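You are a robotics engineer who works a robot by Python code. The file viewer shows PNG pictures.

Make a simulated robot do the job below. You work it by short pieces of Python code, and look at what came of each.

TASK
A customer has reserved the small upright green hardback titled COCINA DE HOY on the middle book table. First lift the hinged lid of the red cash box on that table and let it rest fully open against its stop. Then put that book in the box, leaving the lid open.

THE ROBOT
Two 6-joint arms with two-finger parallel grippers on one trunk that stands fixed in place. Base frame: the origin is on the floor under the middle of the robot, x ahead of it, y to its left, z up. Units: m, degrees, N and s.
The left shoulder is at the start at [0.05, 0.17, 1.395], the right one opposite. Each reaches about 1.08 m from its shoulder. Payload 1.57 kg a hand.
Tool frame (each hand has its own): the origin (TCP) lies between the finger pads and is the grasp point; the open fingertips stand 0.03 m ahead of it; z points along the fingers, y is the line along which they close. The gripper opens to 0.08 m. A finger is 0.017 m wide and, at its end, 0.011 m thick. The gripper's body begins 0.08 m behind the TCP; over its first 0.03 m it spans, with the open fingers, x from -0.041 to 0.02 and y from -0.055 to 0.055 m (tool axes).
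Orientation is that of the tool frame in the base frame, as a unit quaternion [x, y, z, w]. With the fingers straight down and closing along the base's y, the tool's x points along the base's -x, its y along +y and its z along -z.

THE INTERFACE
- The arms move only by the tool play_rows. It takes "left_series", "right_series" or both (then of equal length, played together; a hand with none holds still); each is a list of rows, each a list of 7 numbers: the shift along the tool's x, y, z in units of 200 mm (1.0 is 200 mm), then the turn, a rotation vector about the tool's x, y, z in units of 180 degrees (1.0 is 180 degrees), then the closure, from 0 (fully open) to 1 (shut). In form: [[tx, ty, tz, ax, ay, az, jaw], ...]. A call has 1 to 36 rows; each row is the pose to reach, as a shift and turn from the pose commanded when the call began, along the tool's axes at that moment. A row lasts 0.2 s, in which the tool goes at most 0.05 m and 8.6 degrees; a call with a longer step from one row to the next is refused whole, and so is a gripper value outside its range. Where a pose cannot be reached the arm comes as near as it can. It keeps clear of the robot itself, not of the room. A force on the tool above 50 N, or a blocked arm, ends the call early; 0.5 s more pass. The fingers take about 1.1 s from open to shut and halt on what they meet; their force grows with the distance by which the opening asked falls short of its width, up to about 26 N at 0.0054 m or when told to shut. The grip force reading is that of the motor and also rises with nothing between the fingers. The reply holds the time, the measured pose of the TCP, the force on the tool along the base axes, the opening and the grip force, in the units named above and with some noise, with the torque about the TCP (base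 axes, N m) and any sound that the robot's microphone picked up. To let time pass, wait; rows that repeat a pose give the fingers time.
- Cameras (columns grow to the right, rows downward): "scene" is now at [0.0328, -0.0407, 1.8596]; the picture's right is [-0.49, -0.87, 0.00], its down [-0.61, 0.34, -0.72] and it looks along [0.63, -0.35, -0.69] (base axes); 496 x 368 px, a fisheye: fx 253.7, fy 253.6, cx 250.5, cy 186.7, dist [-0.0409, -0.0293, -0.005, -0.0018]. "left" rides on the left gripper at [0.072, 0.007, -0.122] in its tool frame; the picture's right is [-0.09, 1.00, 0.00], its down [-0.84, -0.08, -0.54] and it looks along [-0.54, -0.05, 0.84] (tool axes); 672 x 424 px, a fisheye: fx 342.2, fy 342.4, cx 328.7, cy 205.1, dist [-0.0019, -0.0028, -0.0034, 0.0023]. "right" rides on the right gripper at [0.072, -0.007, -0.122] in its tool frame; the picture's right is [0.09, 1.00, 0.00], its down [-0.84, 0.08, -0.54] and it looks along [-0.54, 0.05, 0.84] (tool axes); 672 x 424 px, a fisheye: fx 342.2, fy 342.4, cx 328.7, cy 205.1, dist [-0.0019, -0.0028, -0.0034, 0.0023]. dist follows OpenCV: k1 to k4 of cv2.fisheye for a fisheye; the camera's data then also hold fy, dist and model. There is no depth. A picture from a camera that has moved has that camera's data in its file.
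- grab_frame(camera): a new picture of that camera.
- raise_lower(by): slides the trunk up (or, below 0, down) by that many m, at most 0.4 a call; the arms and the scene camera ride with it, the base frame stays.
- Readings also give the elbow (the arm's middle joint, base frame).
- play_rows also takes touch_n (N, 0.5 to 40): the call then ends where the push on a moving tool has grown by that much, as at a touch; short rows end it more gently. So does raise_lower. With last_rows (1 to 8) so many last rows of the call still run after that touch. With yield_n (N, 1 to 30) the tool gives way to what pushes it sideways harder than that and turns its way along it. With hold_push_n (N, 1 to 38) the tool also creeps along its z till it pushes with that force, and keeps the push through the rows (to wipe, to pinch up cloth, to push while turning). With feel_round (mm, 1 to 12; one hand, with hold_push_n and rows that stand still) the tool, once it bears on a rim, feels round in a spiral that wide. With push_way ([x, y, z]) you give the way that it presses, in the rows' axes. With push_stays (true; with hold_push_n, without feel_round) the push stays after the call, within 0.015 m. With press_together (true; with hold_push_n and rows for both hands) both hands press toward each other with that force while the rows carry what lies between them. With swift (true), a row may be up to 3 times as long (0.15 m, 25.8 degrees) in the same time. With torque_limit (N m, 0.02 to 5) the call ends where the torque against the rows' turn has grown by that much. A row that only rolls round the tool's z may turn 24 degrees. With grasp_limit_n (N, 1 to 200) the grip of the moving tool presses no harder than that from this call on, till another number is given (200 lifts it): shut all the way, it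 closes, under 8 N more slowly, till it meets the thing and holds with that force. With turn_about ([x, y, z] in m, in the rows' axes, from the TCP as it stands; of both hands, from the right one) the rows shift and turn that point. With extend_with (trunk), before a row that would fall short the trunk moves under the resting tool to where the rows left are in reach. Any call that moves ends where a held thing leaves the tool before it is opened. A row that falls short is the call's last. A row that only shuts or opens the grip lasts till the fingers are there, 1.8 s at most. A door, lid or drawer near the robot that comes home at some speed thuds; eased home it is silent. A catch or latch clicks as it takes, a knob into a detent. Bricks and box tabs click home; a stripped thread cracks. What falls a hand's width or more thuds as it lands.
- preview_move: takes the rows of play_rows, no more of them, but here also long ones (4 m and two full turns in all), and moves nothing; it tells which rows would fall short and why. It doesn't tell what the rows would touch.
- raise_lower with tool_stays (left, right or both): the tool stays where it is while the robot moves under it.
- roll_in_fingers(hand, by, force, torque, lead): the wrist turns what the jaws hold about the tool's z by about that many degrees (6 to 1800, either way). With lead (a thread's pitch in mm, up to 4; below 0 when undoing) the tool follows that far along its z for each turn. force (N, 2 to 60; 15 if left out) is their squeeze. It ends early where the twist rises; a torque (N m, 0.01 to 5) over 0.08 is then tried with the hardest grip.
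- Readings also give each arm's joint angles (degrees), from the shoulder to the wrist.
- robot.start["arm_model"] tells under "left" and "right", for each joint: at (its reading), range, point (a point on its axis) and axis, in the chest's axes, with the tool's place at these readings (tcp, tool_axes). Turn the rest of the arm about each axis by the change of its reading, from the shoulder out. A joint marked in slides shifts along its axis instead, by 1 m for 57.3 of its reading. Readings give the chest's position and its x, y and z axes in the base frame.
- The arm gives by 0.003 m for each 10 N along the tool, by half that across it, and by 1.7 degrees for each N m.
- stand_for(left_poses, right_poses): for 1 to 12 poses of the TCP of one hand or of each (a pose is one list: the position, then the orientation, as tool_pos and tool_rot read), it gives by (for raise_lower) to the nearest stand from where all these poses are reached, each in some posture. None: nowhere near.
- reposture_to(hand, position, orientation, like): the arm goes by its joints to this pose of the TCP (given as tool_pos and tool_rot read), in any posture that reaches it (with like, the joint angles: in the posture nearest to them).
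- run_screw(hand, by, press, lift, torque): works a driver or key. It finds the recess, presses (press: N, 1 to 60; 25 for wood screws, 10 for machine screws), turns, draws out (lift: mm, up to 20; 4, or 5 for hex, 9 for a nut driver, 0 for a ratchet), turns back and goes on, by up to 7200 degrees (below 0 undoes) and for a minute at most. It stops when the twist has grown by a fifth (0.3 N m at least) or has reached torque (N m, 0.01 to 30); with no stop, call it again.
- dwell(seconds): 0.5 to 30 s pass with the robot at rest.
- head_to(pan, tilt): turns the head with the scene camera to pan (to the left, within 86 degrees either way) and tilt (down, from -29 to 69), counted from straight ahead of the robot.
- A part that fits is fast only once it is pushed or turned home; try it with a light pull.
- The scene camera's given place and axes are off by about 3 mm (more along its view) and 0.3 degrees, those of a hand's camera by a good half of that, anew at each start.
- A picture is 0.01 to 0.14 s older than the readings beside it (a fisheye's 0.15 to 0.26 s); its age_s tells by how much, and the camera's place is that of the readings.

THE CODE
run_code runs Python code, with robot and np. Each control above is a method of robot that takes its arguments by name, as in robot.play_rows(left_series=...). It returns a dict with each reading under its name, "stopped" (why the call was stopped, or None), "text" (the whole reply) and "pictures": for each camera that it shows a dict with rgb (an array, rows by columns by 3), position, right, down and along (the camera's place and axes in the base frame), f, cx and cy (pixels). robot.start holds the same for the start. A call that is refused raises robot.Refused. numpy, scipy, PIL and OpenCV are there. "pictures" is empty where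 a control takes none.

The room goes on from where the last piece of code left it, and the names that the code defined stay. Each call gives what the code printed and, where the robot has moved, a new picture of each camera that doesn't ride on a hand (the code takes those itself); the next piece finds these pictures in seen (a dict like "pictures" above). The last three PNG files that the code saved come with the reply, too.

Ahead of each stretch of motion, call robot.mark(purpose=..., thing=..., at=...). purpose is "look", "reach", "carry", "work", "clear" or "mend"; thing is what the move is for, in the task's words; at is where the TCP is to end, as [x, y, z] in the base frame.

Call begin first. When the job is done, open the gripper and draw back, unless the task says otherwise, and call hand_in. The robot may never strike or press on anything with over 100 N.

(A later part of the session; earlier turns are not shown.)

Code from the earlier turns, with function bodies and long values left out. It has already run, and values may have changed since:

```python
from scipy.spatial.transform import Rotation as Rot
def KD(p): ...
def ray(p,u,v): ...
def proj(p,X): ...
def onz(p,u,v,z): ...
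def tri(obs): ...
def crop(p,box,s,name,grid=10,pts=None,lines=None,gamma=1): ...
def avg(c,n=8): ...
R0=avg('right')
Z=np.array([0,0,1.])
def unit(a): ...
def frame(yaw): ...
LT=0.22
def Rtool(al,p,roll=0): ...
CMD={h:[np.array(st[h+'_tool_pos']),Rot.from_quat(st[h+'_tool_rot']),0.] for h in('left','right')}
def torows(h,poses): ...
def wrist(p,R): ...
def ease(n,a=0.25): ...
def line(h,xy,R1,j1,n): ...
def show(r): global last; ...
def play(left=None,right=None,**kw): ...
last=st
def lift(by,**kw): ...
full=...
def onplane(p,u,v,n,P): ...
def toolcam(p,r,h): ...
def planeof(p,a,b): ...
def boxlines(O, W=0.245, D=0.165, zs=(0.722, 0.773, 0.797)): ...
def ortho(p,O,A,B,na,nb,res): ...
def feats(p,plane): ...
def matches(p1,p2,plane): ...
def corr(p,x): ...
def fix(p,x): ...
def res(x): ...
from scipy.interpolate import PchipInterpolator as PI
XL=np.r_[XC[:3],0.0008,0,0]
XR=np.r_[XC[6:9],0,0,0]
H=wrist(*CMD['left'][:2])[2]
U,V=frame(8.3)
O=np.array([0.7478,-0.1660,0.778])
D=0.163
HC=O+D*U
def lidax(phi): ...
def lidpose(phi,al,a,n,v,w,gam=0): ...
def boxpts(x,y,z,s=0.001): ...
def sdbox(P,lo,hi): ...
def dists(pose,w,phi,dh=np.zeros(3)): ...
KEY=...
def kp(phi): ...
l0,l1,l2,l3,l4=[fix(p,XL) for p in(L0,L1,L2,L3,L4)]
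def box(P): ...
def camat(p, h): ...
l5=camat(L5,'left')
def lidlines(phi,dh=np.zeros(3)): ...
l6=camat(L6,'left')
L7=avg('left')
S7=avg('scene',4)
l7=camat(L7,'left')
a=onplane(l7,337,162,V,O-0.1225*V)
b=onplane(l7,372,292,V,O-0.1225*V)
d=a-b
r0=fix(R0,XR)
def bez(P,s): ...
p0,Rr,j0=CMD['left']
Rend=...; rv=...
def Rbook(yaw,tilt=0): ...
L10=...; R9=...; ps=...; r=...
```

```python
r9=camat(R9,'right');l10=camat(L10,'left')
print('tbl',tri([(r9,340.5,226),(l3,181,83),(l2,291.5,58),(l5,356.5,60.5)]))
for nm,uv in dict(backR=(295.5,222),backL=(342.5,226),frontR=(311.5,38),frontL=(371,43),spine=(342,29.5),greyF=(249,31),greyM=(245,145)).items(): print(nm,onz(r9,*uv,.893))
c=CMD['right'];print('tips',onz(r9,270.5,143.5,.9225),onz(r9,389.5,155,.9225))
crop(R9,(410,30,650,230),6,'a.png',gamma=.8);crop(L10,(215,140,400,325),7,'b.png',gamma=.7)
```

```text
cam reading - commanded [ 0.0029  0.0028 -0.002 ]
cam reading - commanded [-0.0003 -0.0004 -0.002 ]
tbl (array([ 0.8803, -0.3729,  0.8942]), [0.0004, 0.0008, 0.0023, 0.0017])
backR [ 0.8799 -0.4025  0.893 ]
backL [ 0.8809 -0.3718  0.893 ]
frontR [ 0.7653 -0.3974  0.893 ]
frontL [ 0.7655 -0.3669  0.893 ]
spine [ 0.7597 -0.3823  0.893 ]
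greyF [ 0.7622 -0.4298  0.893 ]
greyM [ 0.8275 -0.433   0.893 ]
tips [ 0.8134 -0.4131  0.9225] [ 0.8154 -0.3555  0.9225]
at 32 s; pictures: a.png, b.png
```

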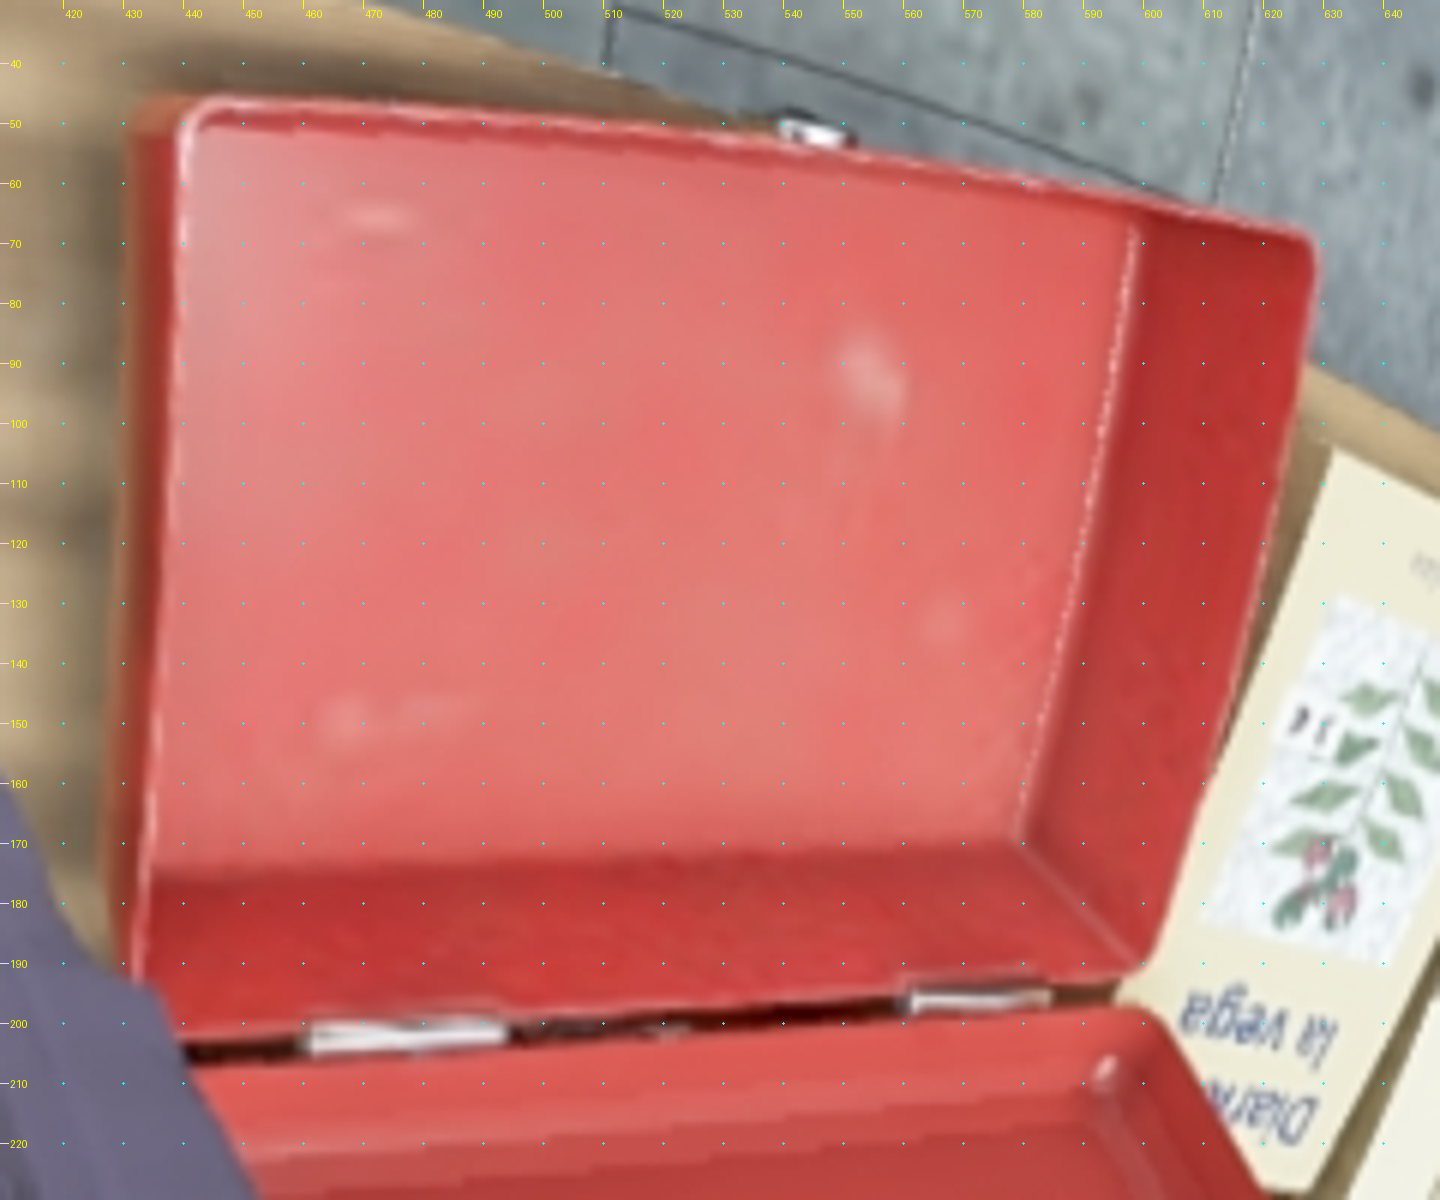

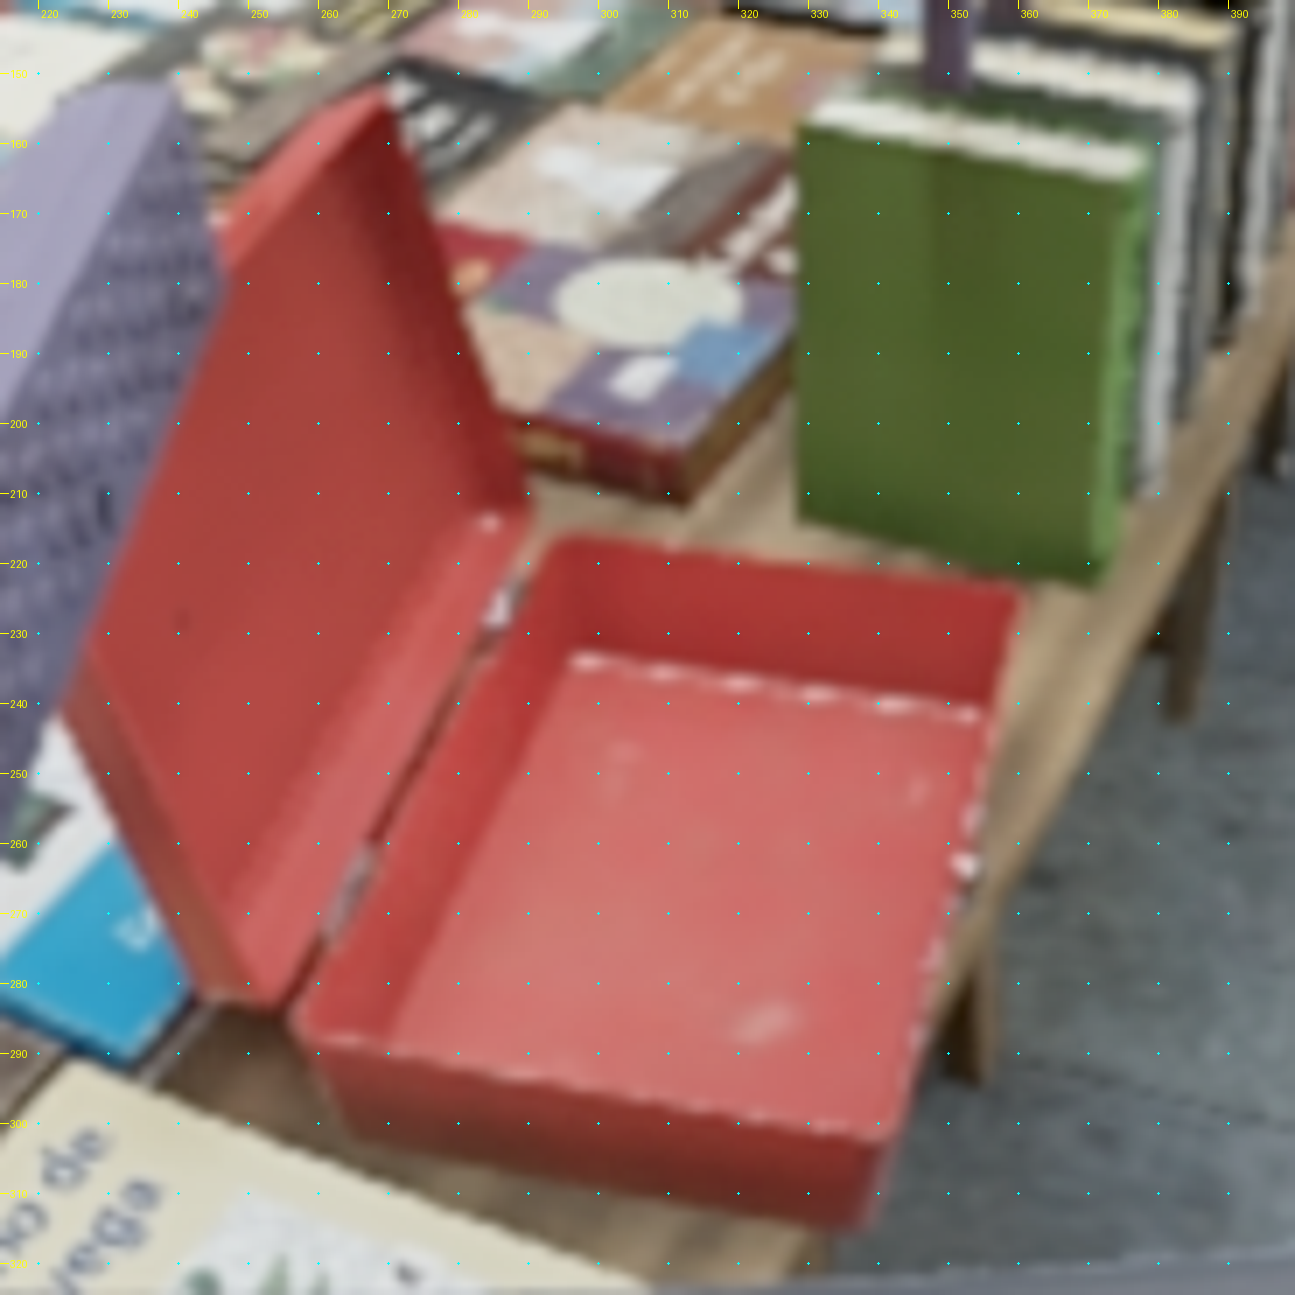

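```python
print('rim r9',[box(onz(r9,*uv,.778)) for uv in[(440,60),(433.5,180),(460,46.5),(605,63),(626,90),(605,180),(450,202),(590,193)]])
print('rim l10',[box(onz(l10,*uv,.778)) for uv in[(300,216),(355,223),(265,288),(335,301.5),(357,240),(344,292)]])
print('corner bl',box(tri([(r9,600,190.5),(l10,257,286)])[0]),'fl',box(tri([(r9,628,69),(l10,341,302)])[0]),'fr',box(tri([(r9,442,48),(l10,361,224)])[0]))
for z in(.725,.728,.731): print(z,'floor',[box(onz(r9,*uv,z)) for uv in[(597,80),(580,165),(500,173),(500,54)]],[box(onz(l10,*uv,z)) for uv in[(298,234),(352,241.5),(280,266)]])
print('table',onplane(l10,328.5,214,np.array([0,1.,0]),np.array([0,-.372,0])),onplane(l10,328.5,157.3,np.array([0,1.,0]),np.array([0,-.372,0])),onplane(l5,500,93,unit([.044,1,0]),np.array([.8809,-.3718,0])))
th=37;Rp=Rbook(8.3,90-th);Pb=O+0.0815*U-0.095*V;Pb[2]=0.728
tp=Pb-Rp.apply([0,0.015,0.16]);print(tp,Rp.apply(Z),Rp.apply([0,1,0]),wrist(tp,Rp))
print(robot.stand_for(right_poses=[list(tp)+list(Rp.as_quat())])['text'])
print(robot.preview_move(right_series=torows('right',line('right',tp,Rp,.27,14)))['text'])
```

```text
rim r9 [array([ 0.0163, -0.1287,  0.    ]), array([ 0.1367, -0.1292,  0.    ]), array([ 0.0035, -0.1102,  0.    ]), array([0.0034, 0.066 , 0.    ]), array([0.0297, 0.1093, 0.    ]), array([0.1472, 0.1104, 0.    ]), array([ 0.1646, -0.1083,  0.    ]), array([0.165 , 0.0892, 0.    ])]
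rim l10 [array([ 0.1531, -0.1166,  0.    ]), array([ 0.0192, -0.1167,  0.    ]), array([0.1517, 0.1283, 0.    ]), array([0.0175, 0.1308, 0.    ]), array([ 0.0054, -0.0542,  0.    ]), array([0.006 , 0.1043, 0.    ])]
corner bl [ 0.1713  0.1193 -0.0103] fl [ 0.0073  0.1199 -0.0115] fr [ 0.006  -0.1249 -0.0066]
0.725 floor [array([ 0.0333,  0.1067, -0.053 ]), array([ 0.1534,  0.1069, -0.053 ]), array([ 0.1614, -0.0245, -0.053 ]), array([ 0.0152, -0.0428, -0.053 ])] [array([ 0.1596, -0.1129, -0.053 ]), array([ 0.0233, -0.1126, -0.053 ]), array([ 0.166 ,  0.0096, -0.053 ])]
0.728 floor [array([ 0.0327,  0.1039, -0.05  ]), array([ 0.1518,  0.1041, -0.05  ]), array([ 0.1598, -0.0262, -0.05  ]), array([ 0.0148, -0.0443, -0.05  ])] [array([ 0.1584, -0.1092, -0.05  ]), array([ 0.0229, -0.1089, -0.05  ]), array([ 0.1647,  0.0126, -0.05  ])]
0.731 floor [array([ 0.0322,  0.1011, -0.047 ]), array([ 0.1502,  0.1013, -0.047 ]), array([ 0.1581, -0.0279, -0.047 ]), array([ 0.0145, -0.0459, -0.047 ])] [array([ 0.1571, -0.1054, -0.047 ]), array([ 0.0224, -0.1052, -0.047 ]), array([ 0.1634,  0.0156, -0.047 ])]
table [ 0.8845 -0.372   0.7202] [ 0.8854 -0.372   0.8895] [ 0.8133 -0.3688  0.7359]
[ 0.825  -0.1307  0.8363] [ 0.1153 -0.7903 -0.6018] [-0.0869  0.5955 -0.7986] [0.7997 0.0431 0.9687]
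by: None
right 14 rows, max step 0.0253 4.7
every row is in reach
at 32 s; pictures: scene
```

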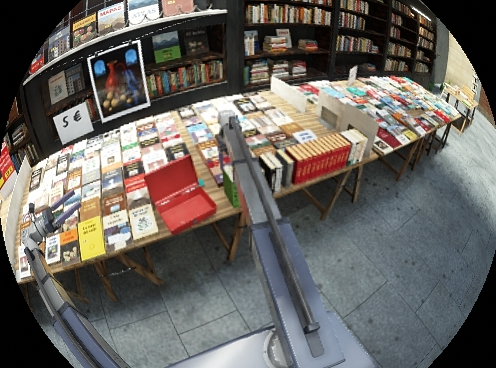

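```python
CMD['right'][0]=np.array([0.8205,-0.3855,0.9533])
robot.mark(purpose='reach',thing='green hardback COCINA DE HOY',at=[0.8205,-0.385,0.885])
r=lift(-0.068)
R10=avg('right',4)
if not r['stopped'] and np.linalg.norm(r['right_ft_force'])<3:
    r=play(right=[(CMD['right'][0],CMD['right'][1],1.0)])
R11=avg('right',4);L11=avg('left',4)
full(R10,'a.png');full(R11,'b.png');crop(L11,(215,60,440,325),4,'c.png',gamma=.7,grid=20)
```

```text
stopped: None t 33.4 chest [0.0013, -0.0007, 1.1059]
left [0.6594 0.2393 1.1056] err [-0.0006 -0.0007 -0.0007] [-0.2   0.21 -0.11] F [-0.4, -0.7, 0.0] T [0.0, 0.0, 0.02] w 0.078 0.0 J [27.4, 0.0, 5.4, 6.1, 90.1, -97.2, 95.2]
right [ 0.8206 -0.3848  0.8854] err [0.0001 0.0007 0.0001] [-0.12 -0.11 -0.22] F [0.3, 0.7, -0.6] T [0.0, 0.0, 0.03] w 0.0576 0.1 J [15.6, 0.0, 11.8, 11.1, -0.1, -89.8, -13.9]
right 1 rows, max step 0 0
stopped: None t 34.7 chest [0.0013, -0.0007, 1.1059]
left [0.6594 0.2393 1.1054] err [-0.0006 -0.0007 -0.0009] [-0.12  0.16  0.05] F [0.5, 0.2, 0.6] T [0.0, 0.0, -0.03] w 0.078 0.1 J [27.4, 0.0, 5.4, 6.1, 90.1, -97.2, 95.2]
right [ 0.8211 -0.3845  0.8853] err [0.0006 0.001  0.    ] [ 0.    0.   -0.33] F [-0.2, -1.1, -0.2] T [0.03, 0.03, -0.12] w 0.0309 26.6 J [15.5, 0.0, 11.8, 11.1, -0.1, -89.9, -13.7]
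>> right joints allow a turn about the tool's z of: [180.0, -150.0]
at 35 s; pictures: scene, a.png, b.png, c.png
```

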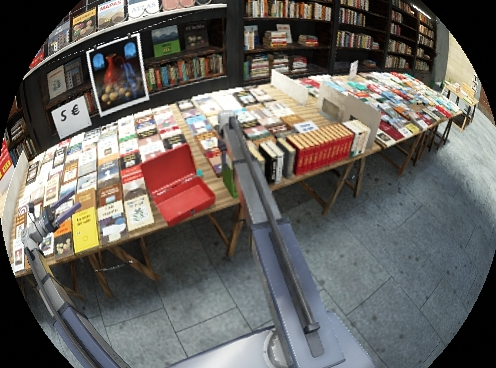

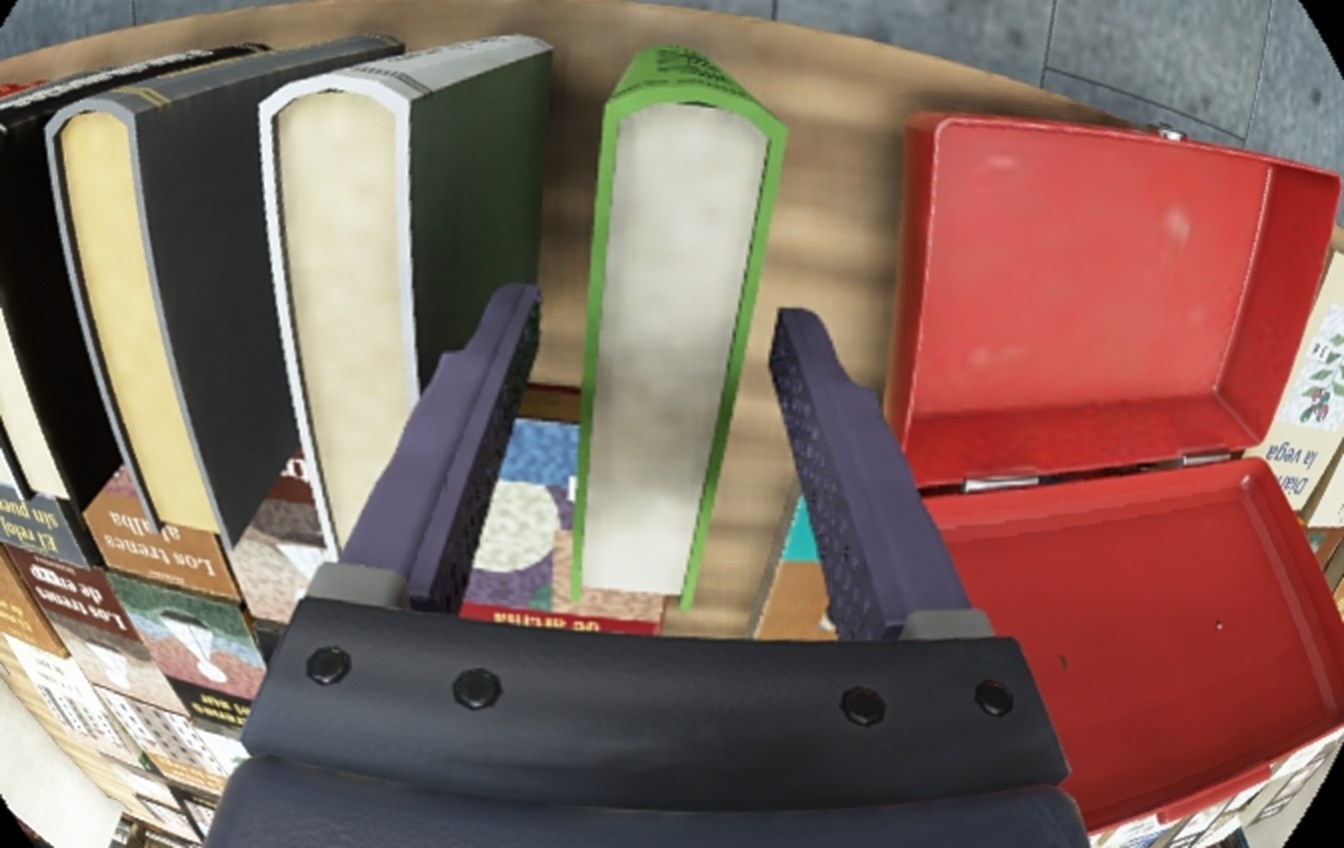

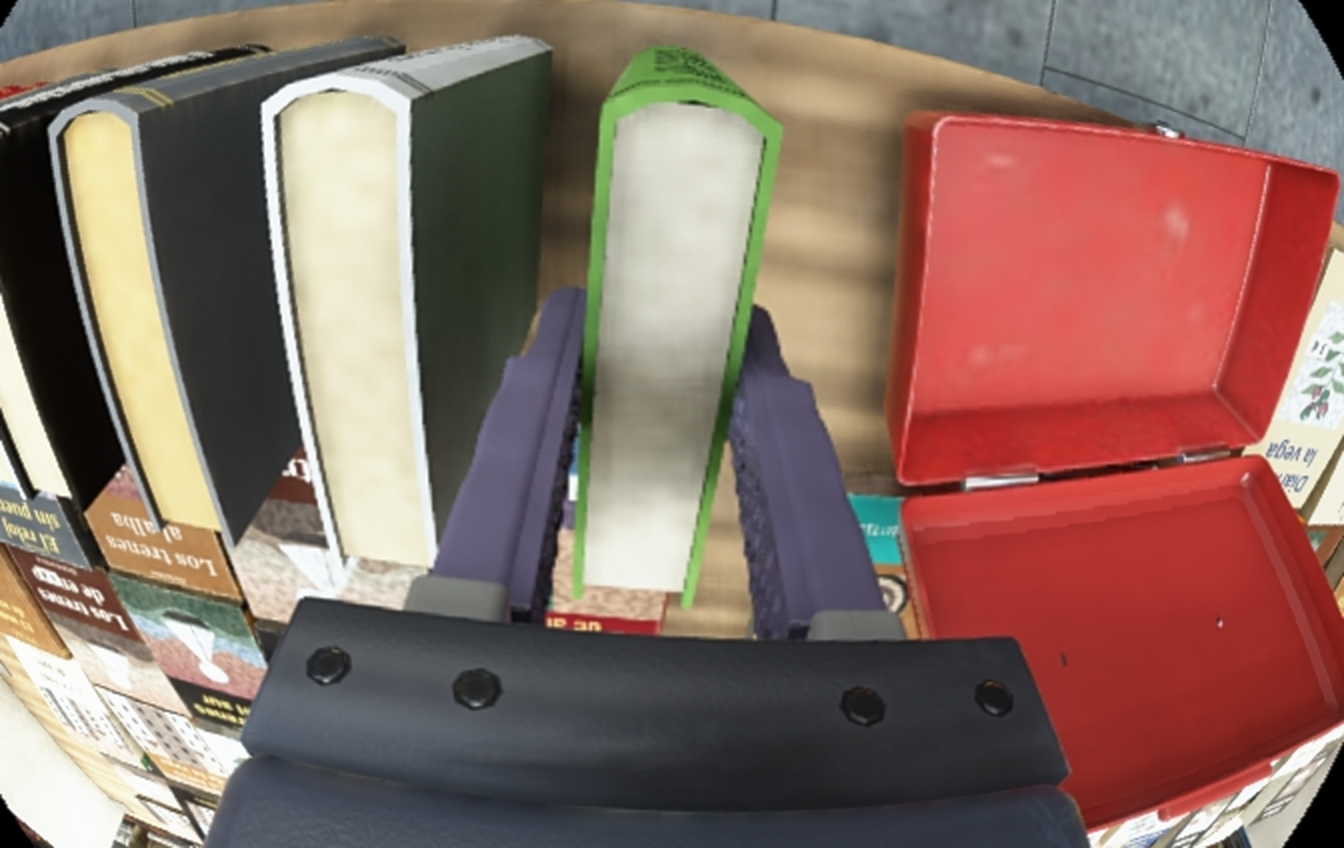

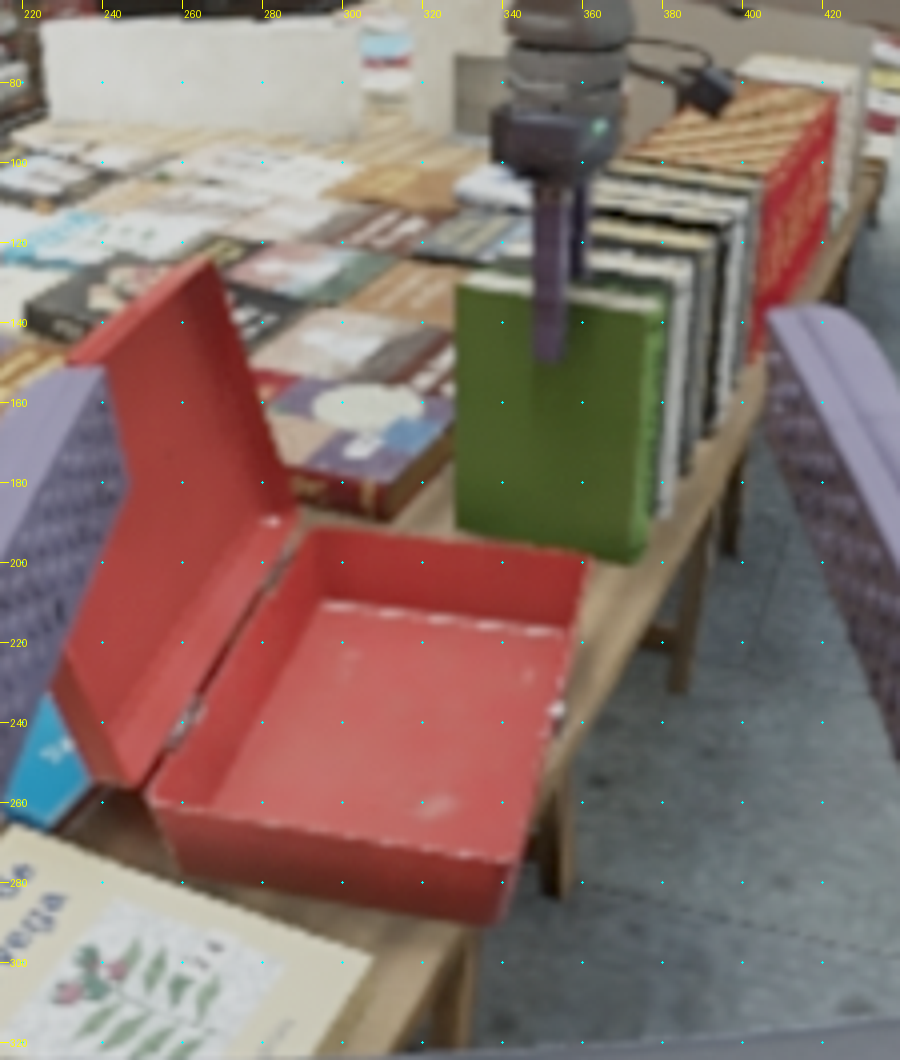

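```python
Bt=np.array([0,0.0155,0.163]);th=37
Rp=Rbook(8.2,90-th);Pb=O+0.084*U-0.093*V;Pb[2]=0.7245
tp=Pb-Rp.apply(Bt)
robot.mark(purpose='carry',thing='green hardback COCINA DE HOY',at=tp.tolist())
r=lift(0.04)
if not r['stopped'] and r['right_grip_width']>0.025:
    p0,Rr,_=CMD['right'];H=wrist(p0,Rr)[2];B0=p0+Rr.apply(Bt);ps=[]
    for s in ease(13,0.35):
        R=Rbook(-1.5+9.7*s,(90-th)*s);B=B0+(Pb-B0)*s;p=B-R.apply(Bt);p[2]=H+LT*R.apply(Z)[2];ps.append((p,R,1.))
    pv=robot.preview_move(right_series=torows('right',ps))['text'];print(pv)
    if 'every row' in pv:
        r=play(right=ps)
R12=avg('right',4);L12=avg('left',4)
full(R12,'a.png');full(L12,'b.png')
```

```text
stopped: None t 35.9 chest [0.0023, -0.0004, 1.148]
left [0.6604 0.2376 1.1449] err [ 0.0004 -0.0024 -0.0014] [-0.08  0.23  0.  ] F [-0.5, -0.1, -0.1] T [0.01, -0.02, 0.01] w 0.078 0.1 J [27.3, 0.0, 5.4, 6.1, 90.1, -97.2, 95.2]
right [ 0.8215 -0.3842  0.9249] err [ 0.001   0.0013 -0.0004] [-0.11  0.   -0.22] F [-0.7, -0.2, -4.8] T [-0.01, 0.0, 0.01] w 0.0308 26.4 J [15.5, 0.0, 11.8, 11.1, -0.1, -89.9, -13.8]
right 13 rows, max step 0.0289 5.56
every row is in reach
right 13 rows, max step 0.0289 5.56
stopped: None t 39.0 chest [0.0027, 0.0005, 1.1455]
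left [0.6597 0.2403 1.1452] err [-0.0003  0.0003 -0.0011] [-0.15  0.27 -0.06] F [-0.6, -0.6, -0.2] T [-0.03, -0.01, -0.03] w 0.078 0.0 J [27.4, 0.0, 5.4, 6.1, 90.1, -97.2, 95.2]
right [ 0.8263 -0.1262  1.0115] err [-0.0008  0.0001 -0.0014] [ 0.29 -0.09  0.06] F [0.0, 0.7, -4.4] T [0.32, 0.03, 0.02] w 0.0308 25.7 J [-16.2, 0.0, 11.2, 10.5, -52.4, -96.0, 4.9]
>> right joints allow a turn about the tool's z of: [160.0, -170.0]
at 39 s; pictures: scene, a.png, b.png
```

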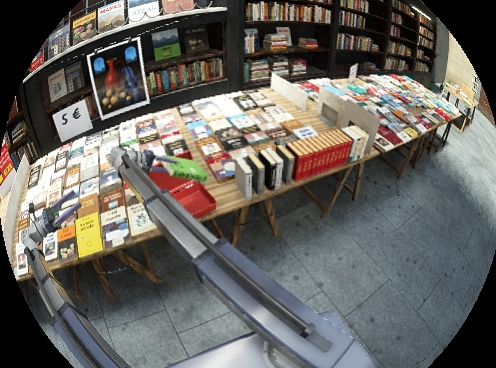

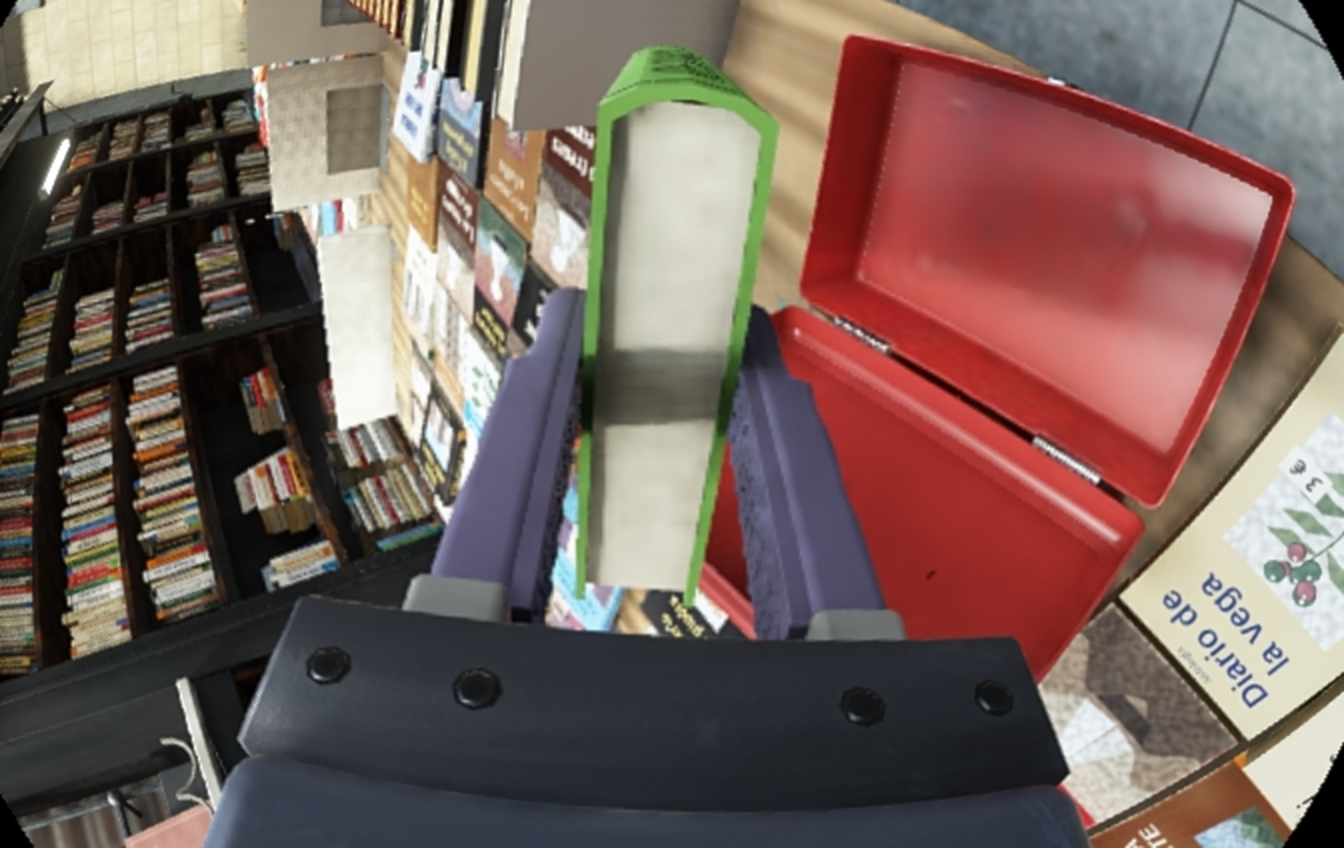

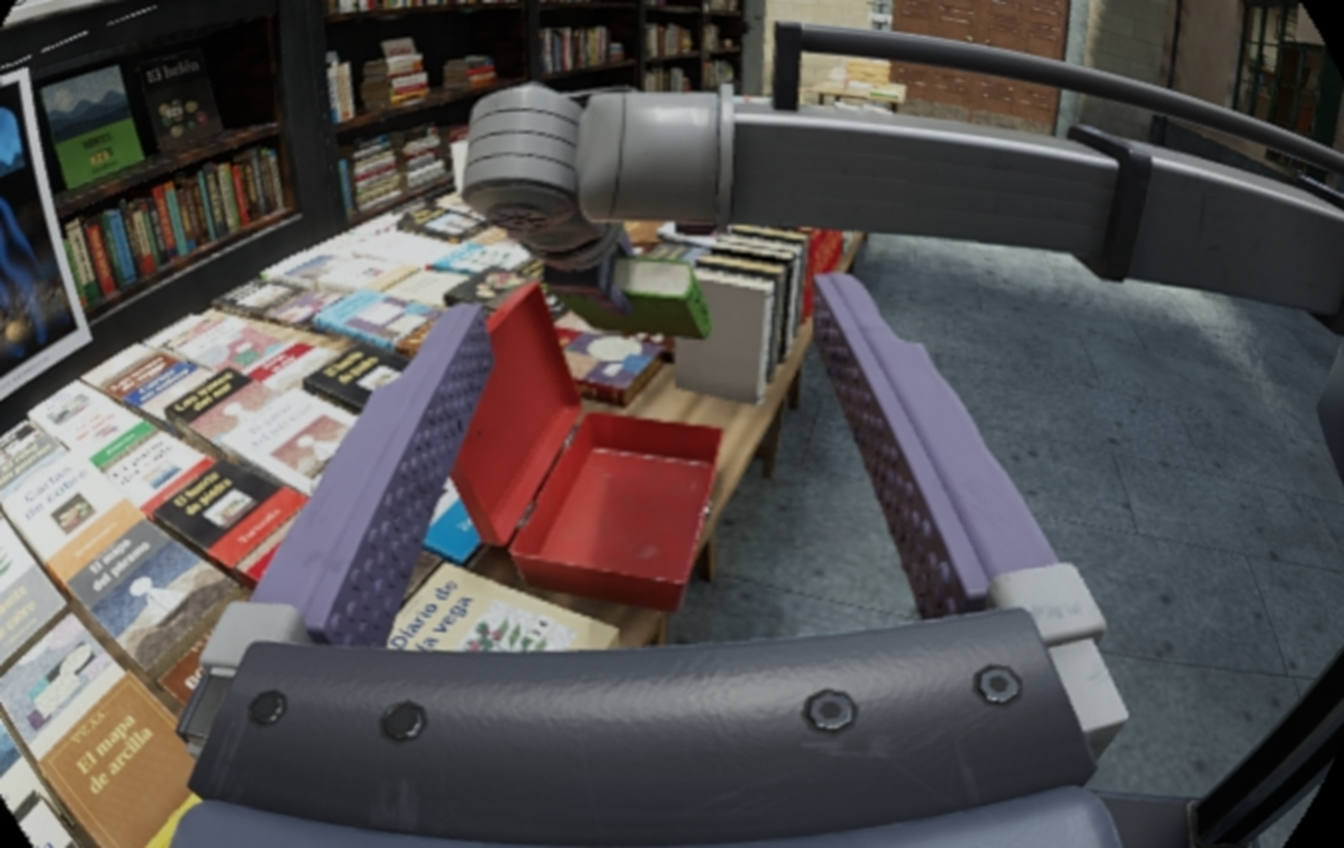

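```python
r11=fix(R11,XR);r12=camat(R12,'right');l11=fix(L11,XL);l12=camat(L12,'left')
print('br',box(tri([(r11,450.5,240),(r12,400.5,146),(l11,291.5,192)])[0]))
print('fr',box(tri([(r11,470,59.5),(r12,423.5,19),(l11,361,198.5)])[0]))
print('bl',box(tri([(r11,632.5,220),(r12,577.5,253),(l11,252.5,258.5)])[0]))
print('fl',box(tri([(r9,628,69),(r12,647,92),(l11,342,275)])[0]))
print('floor bl',box(tri([(r9,579,169.5),(r12,583,227.5)])[0]),'br',box(tri([(l11,294,210.5),(r12,428.5,139)])[0]),'fr',box(tri([(l11,356,218),(r12,453,31)])[0]))
p=np.array(last['right_tool_pos']);R=Rot.from_quat(last['right_tool_rot'])
cs=[p+R.apply([x,y,.163]) for x in(.062,-.06) for y in(.0155,-.0155)]
print([box(c) for c in cs])
fp=[np.r_[c[:2],.725] for c in cs]
crop(r12,(380,0,672,280),4,'a.png',lines=boxlines(O,D=D,zs=(0.775,)),pts=fp,grid=20,gamma=.8)
```

```text
cam reading - commanded [ 0.0002 -0.     -0.0012]
cam reading - commanded [ 0.0005  0.0009 -0.0023]
br [ 0.1711 -0.1262 -0.0099]
fr [ 0.0083 -0.1257 -0.0064]
bl [ 0.17    0.1192 -0.0067]
fl [ 0.0081  0.1187 -0.011 ]
floor bl [ 0.1624  0.1084 -0.0539] br [ 0.1689 -0.1253 -0.0624] fr [ 0.0173 -0.1149 -0.0533]
[array([ 0.0216, -0.0922,  0.1223]), array([ 0.0215, -0.111 ,  0.147 ]), array([ 0.1436, -0.0923,  0.1226]), array([ 0.1435, -0.1111,  0.1473])]
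at 39 s; pictures: a.png
```

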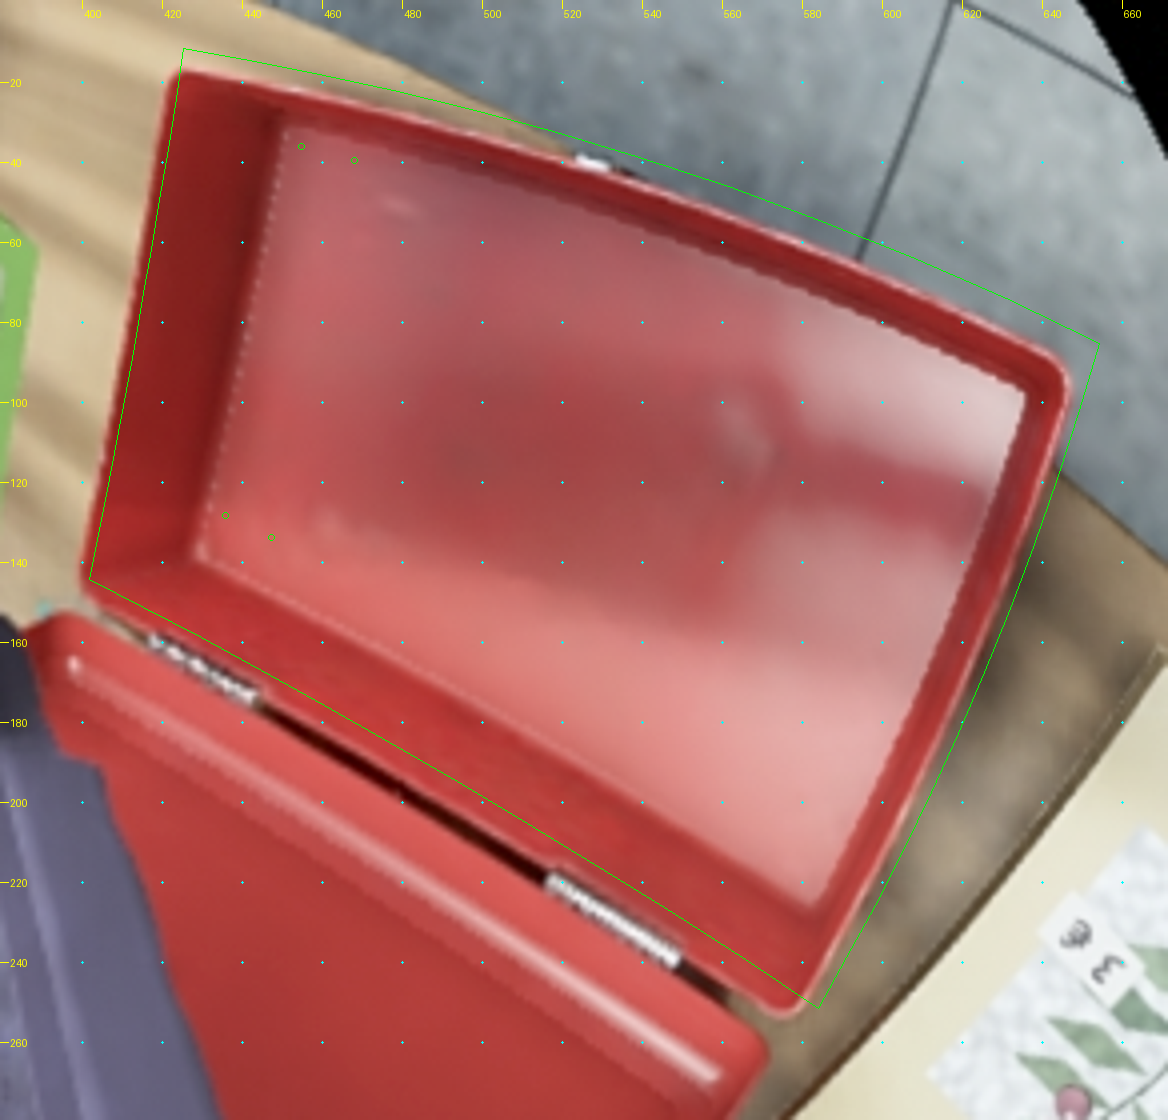

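```python
r=lift(-0.155)
if not r['stopped'] and r['right_ft_force'][2]<-3:
    r=lift(-0.027,touch_n=2.5)
R13=avg('right',4);L13=avg('left',4)
full(R13,'a.png');full(L13,'b.png')
p=np.array(last['right_tool_pos']);R=Rot.from_quat(last['right_tool_rot']);print(p+R.apply(Bt),box(p+R.apply(Bt)))
```

```text
stopped: None t 41.3 chest [0.0002, 0.0008, 0.9896]
left [0.6603 0.2405 0.9906] err [ 0.0003  0.0005 -0.0007] [-0.2   0.2  -0.24] F [0.5, -0.1, 0.7] T [0.0, 0.01, 0.02] w 0.078 0.1 J [27.4, 0.0, 5.4, 6.1, 90.1, -97.2, 95.2]
right [ 0.8273 -0.1247  0.8588] err [0.0002 0.0016 0.0009] [ 0.14 -0.15  0.21] F [0.5, -0.1, -4.9] T [0.28, 0.05, 0.0] w 0.0308 25.6 J [-16.2, 0.0, 11.3, 10.6, -52.6, -96.1, 4.9]
stopped: the force on the tool changed by as much as was asked; the commanded pose is now the measured one t 43.4 chest [0.0016, 0.0002, 0.971]
left [0.6599 0.2391 0.9705] err [-0.0001 -0.0009 -0.0022] [-0.38  0.23 -0.28] F [-0.1, -0.7, -0.2] T [0.01, 0.01, -0.01] w 0.078 0.0 J [27.3, 0.0, 5.4, 6.1, 90.3, -97.1, 95.2]
right [ 0.8265 -0.1256  0.8367] err [-0.0006  0.0007 -0.0026] [ 0.13 -0.05  0.16] F [0.6, -0.2, -3.6] T [0.19, 0.08, 0.02] w 0.0308 25.7 J [-16.2, 0.0, 11.2, 10.6, -52.6, -96.1, 4.8]
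>> stopped: the force on the tool changed by as much as was asked; the commanded pose is now the measured one
[ 0.8442 -0.2449  0.726 ] [ 0.084 -0.092 -0.052]
at 43 s; pictures: scene, a.png, b.png
```

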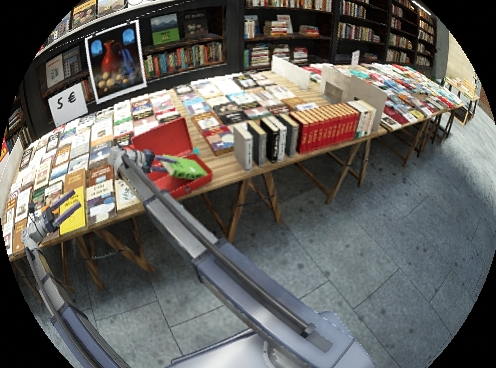

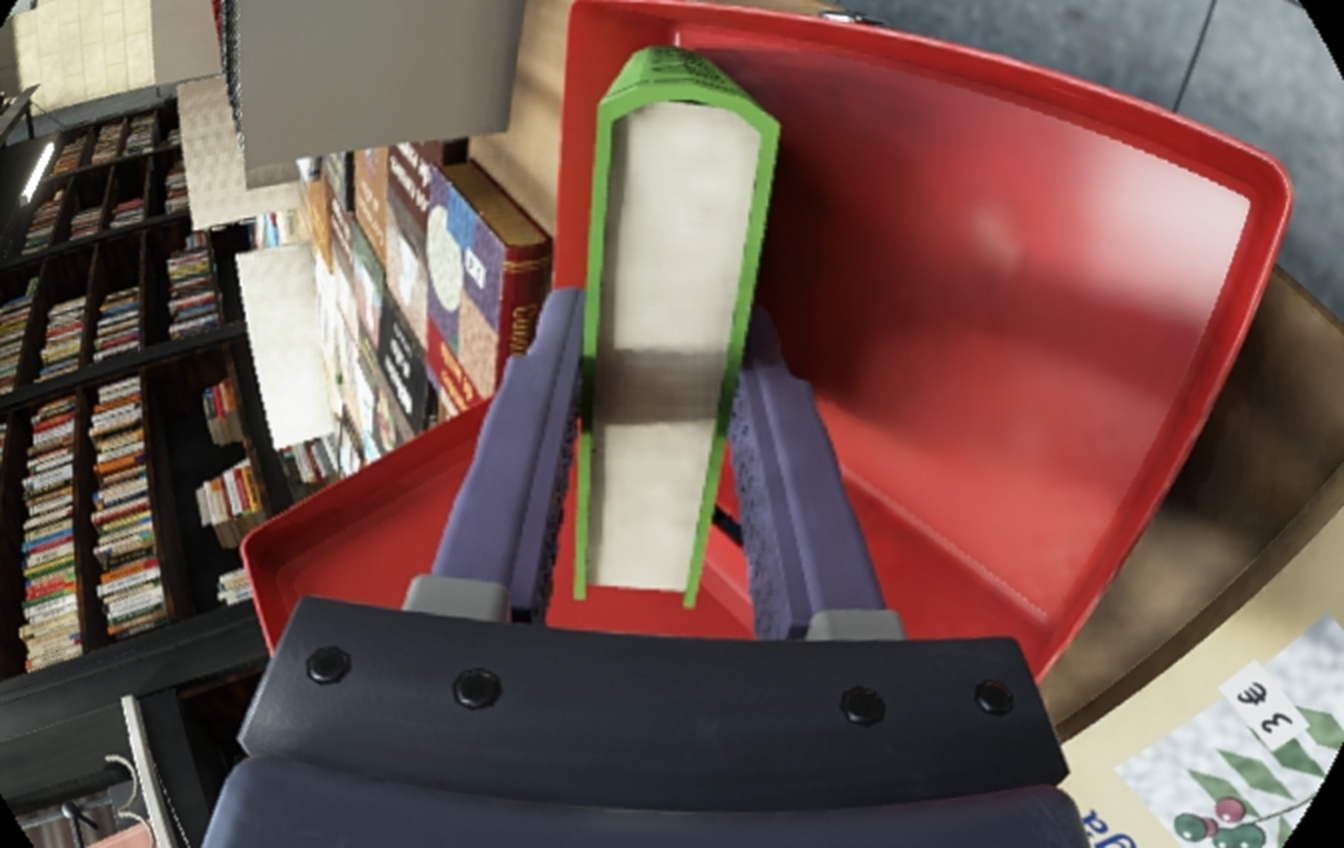

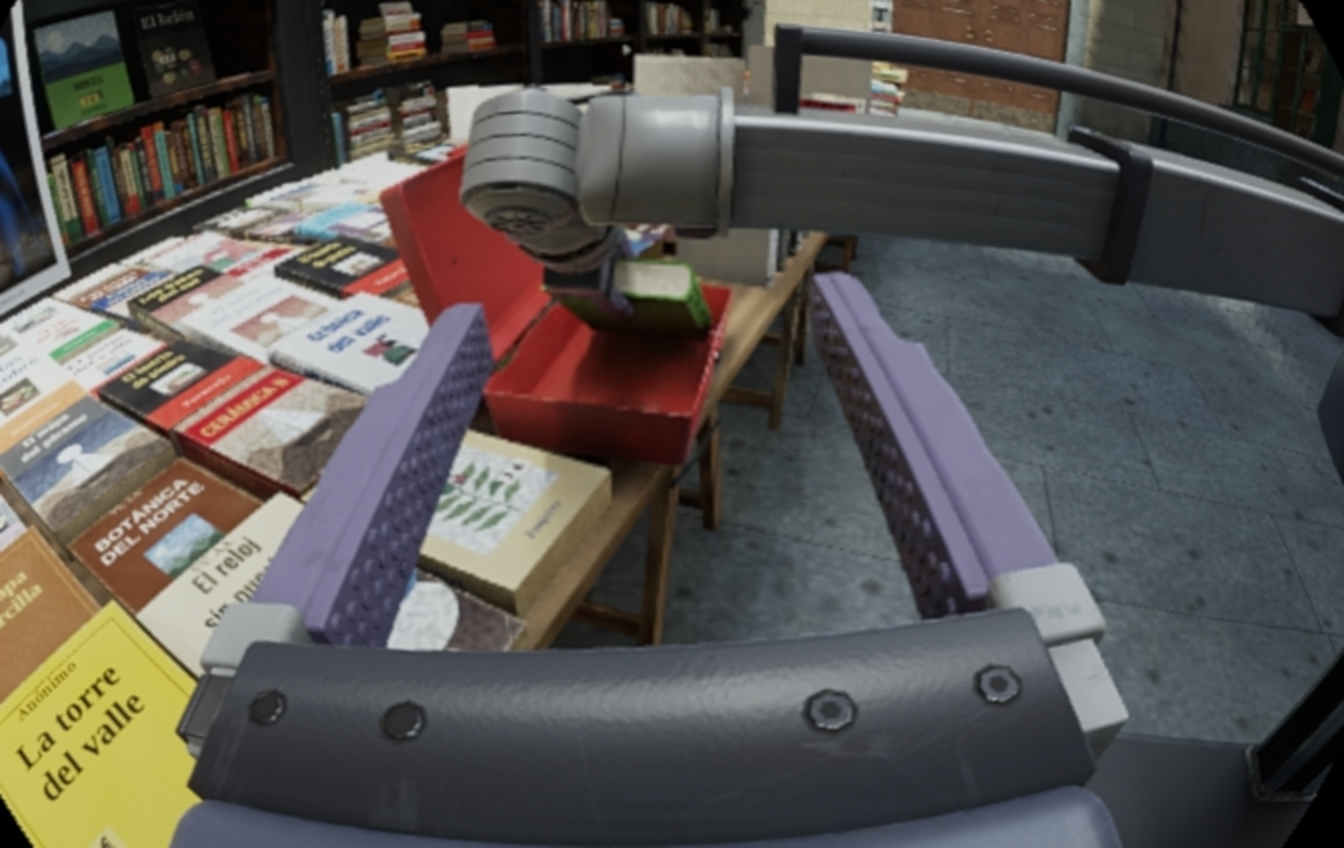

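```python
print(R13['position']-Rot.from_quat(last['right_tool_rot']).apply([.072,-.007,-.122]))
CMD['right'][0]=np.array([0.8268,-0.1256,0.8372]);CMD['right'][1]=Rot.from_quat(last['right_tool_rot'])
p0,Rr,_=CMD['right'];H=wrist(p0,Rr)[2];u0=box(p0)[0]
th0=np.degrees(np.arcsin(-Rr.apply(Z)[2]));Tt=np.array([0,0.04,0.03]);print(H,th0,box(p0+Rr.apply(Tt)))
def laypose(th,vt,u=None):
    R=Rbook(8.3,90-th);p=O+(u0 if u is None else u)*U+vt*V-R.apply(Tt);p[2]=H+LT*R.apply(Z)[2];return (p,R,0.)
def vt_of(th,v0,d):
    q=laypose(th,0);ht=(q[0]+q[1].apply(Tt))[2]-0.726;t=np.radians(th);hc=ht+d*np.sin(t)
    return v0+np.sqrt(.17**2-hc**2)-d*np.cos(t)
keys=[(38,vt_of(38,-.094,.035)),(40,vt_of(40,-.098,.035)),(43,vt_of(43,-.103,.035)),(46,vt_of(46,-.106,.035)),(49,vt_of(49,-.108,.035)),(52,vt_of(52,-.109,.033)),(54.5,vt_of(54.5,-.109,.027)),(56.3,vt_of(56.3,-.109,.019)),(57.3,vt_of(57.3,-.109,.011)),(58,vt_of(58,-.109,.003)),(58.3,.064),(58.3,.067)]
ps=[(p0,Rr,0.)]+[laypose(*k) for k in keys]
for k,q in zip(keys,ps[1:]):
    T=box(q[0]+q[1].apply(Tt));t=np.radians(k[0]);ht=T[2]+.052
    print(k[0],round(k[1],4),round(ht,4),'rim clear',round((ht-.05)*np.cos(t)+(.116-T[1])*np.sin(t)-.013,4))
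print(robot.preview_move(right_series=torows('right',ps))['text'])
robot.mark(purpose='carry',thing='green hardback COCINA DE HOY',at=ps[-1][0].tolist())
r=play(right=ps)
R14=avg('right',4);L14=avg('left',4);S14=avg('scene',4)
full(R14,'a.png');full(L14,'b.png');crop(S14,(90,90,290,220),6,'c.png',grid=20)
```

```text
[ 0.8265 -0.1255  0.8356]
0.9699721899911892 37.12169539580908 [0.0841 0.0288 0.0092]
38 0.0284 0.0585 rim clear 0.0477
40 0.0277 0.0526 rim clear 0.0458
43 0.0272 0.0442 rim clear 0.0434
46 0.0282 0.0364 rim clear 0.0407
49 0.0297 0.0291 rim clear 0.0384
52 0.0337 0.0223 rim clear 0.0349
54.5 0.0407 0.0172 rim clear 0.0292
56.3 0.0479 0.0138 rim clear 0.0236
57.3 0.0537 0.012 rim clear 0.0189
58 0.0589 0.0108 rim clear 0.0146
58.3 0.064 0.0103 rim clear 0.0104
58.3 0.067 0.0103 rim clear 0.0078
right 13 rows, max step 0.0092 3.0
every row is in reach
right 13 rows, max step 0.0092 3.0
stopped: None t 47.8 chest [0.0014, 0.0002, 0.9709]
left [0.6596 0.2393 0.9706] err [-0.0004 -0.0007 -0.0021] [-0.36  0.12 -0.16] F [0.7, -0.3, 0.7] T [-0.01, 0.0, -0.01] w 0.078 0.2 J [27.3, 0.0, 5.4, 6.1, 90.3, -97.1, 95.2]
right [ 0.8225 -0.1053  0.7817] err [-0.0014  0.0004 -0.0011] [ 0.06 -0.01  0.05] F [-0.5, -0.1, -1.0] T [-0.01, -0.02, 0.03] w 0.0796 0.1 J [-13.2, 0.0, 11.1, 10.4, -31.6, -92.6, 4.2]
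>> right joints allow a turn about the tool's z of: [160.0, -170.0]
at 48 s; pictures: scene, a.png, b.png, c.png
```

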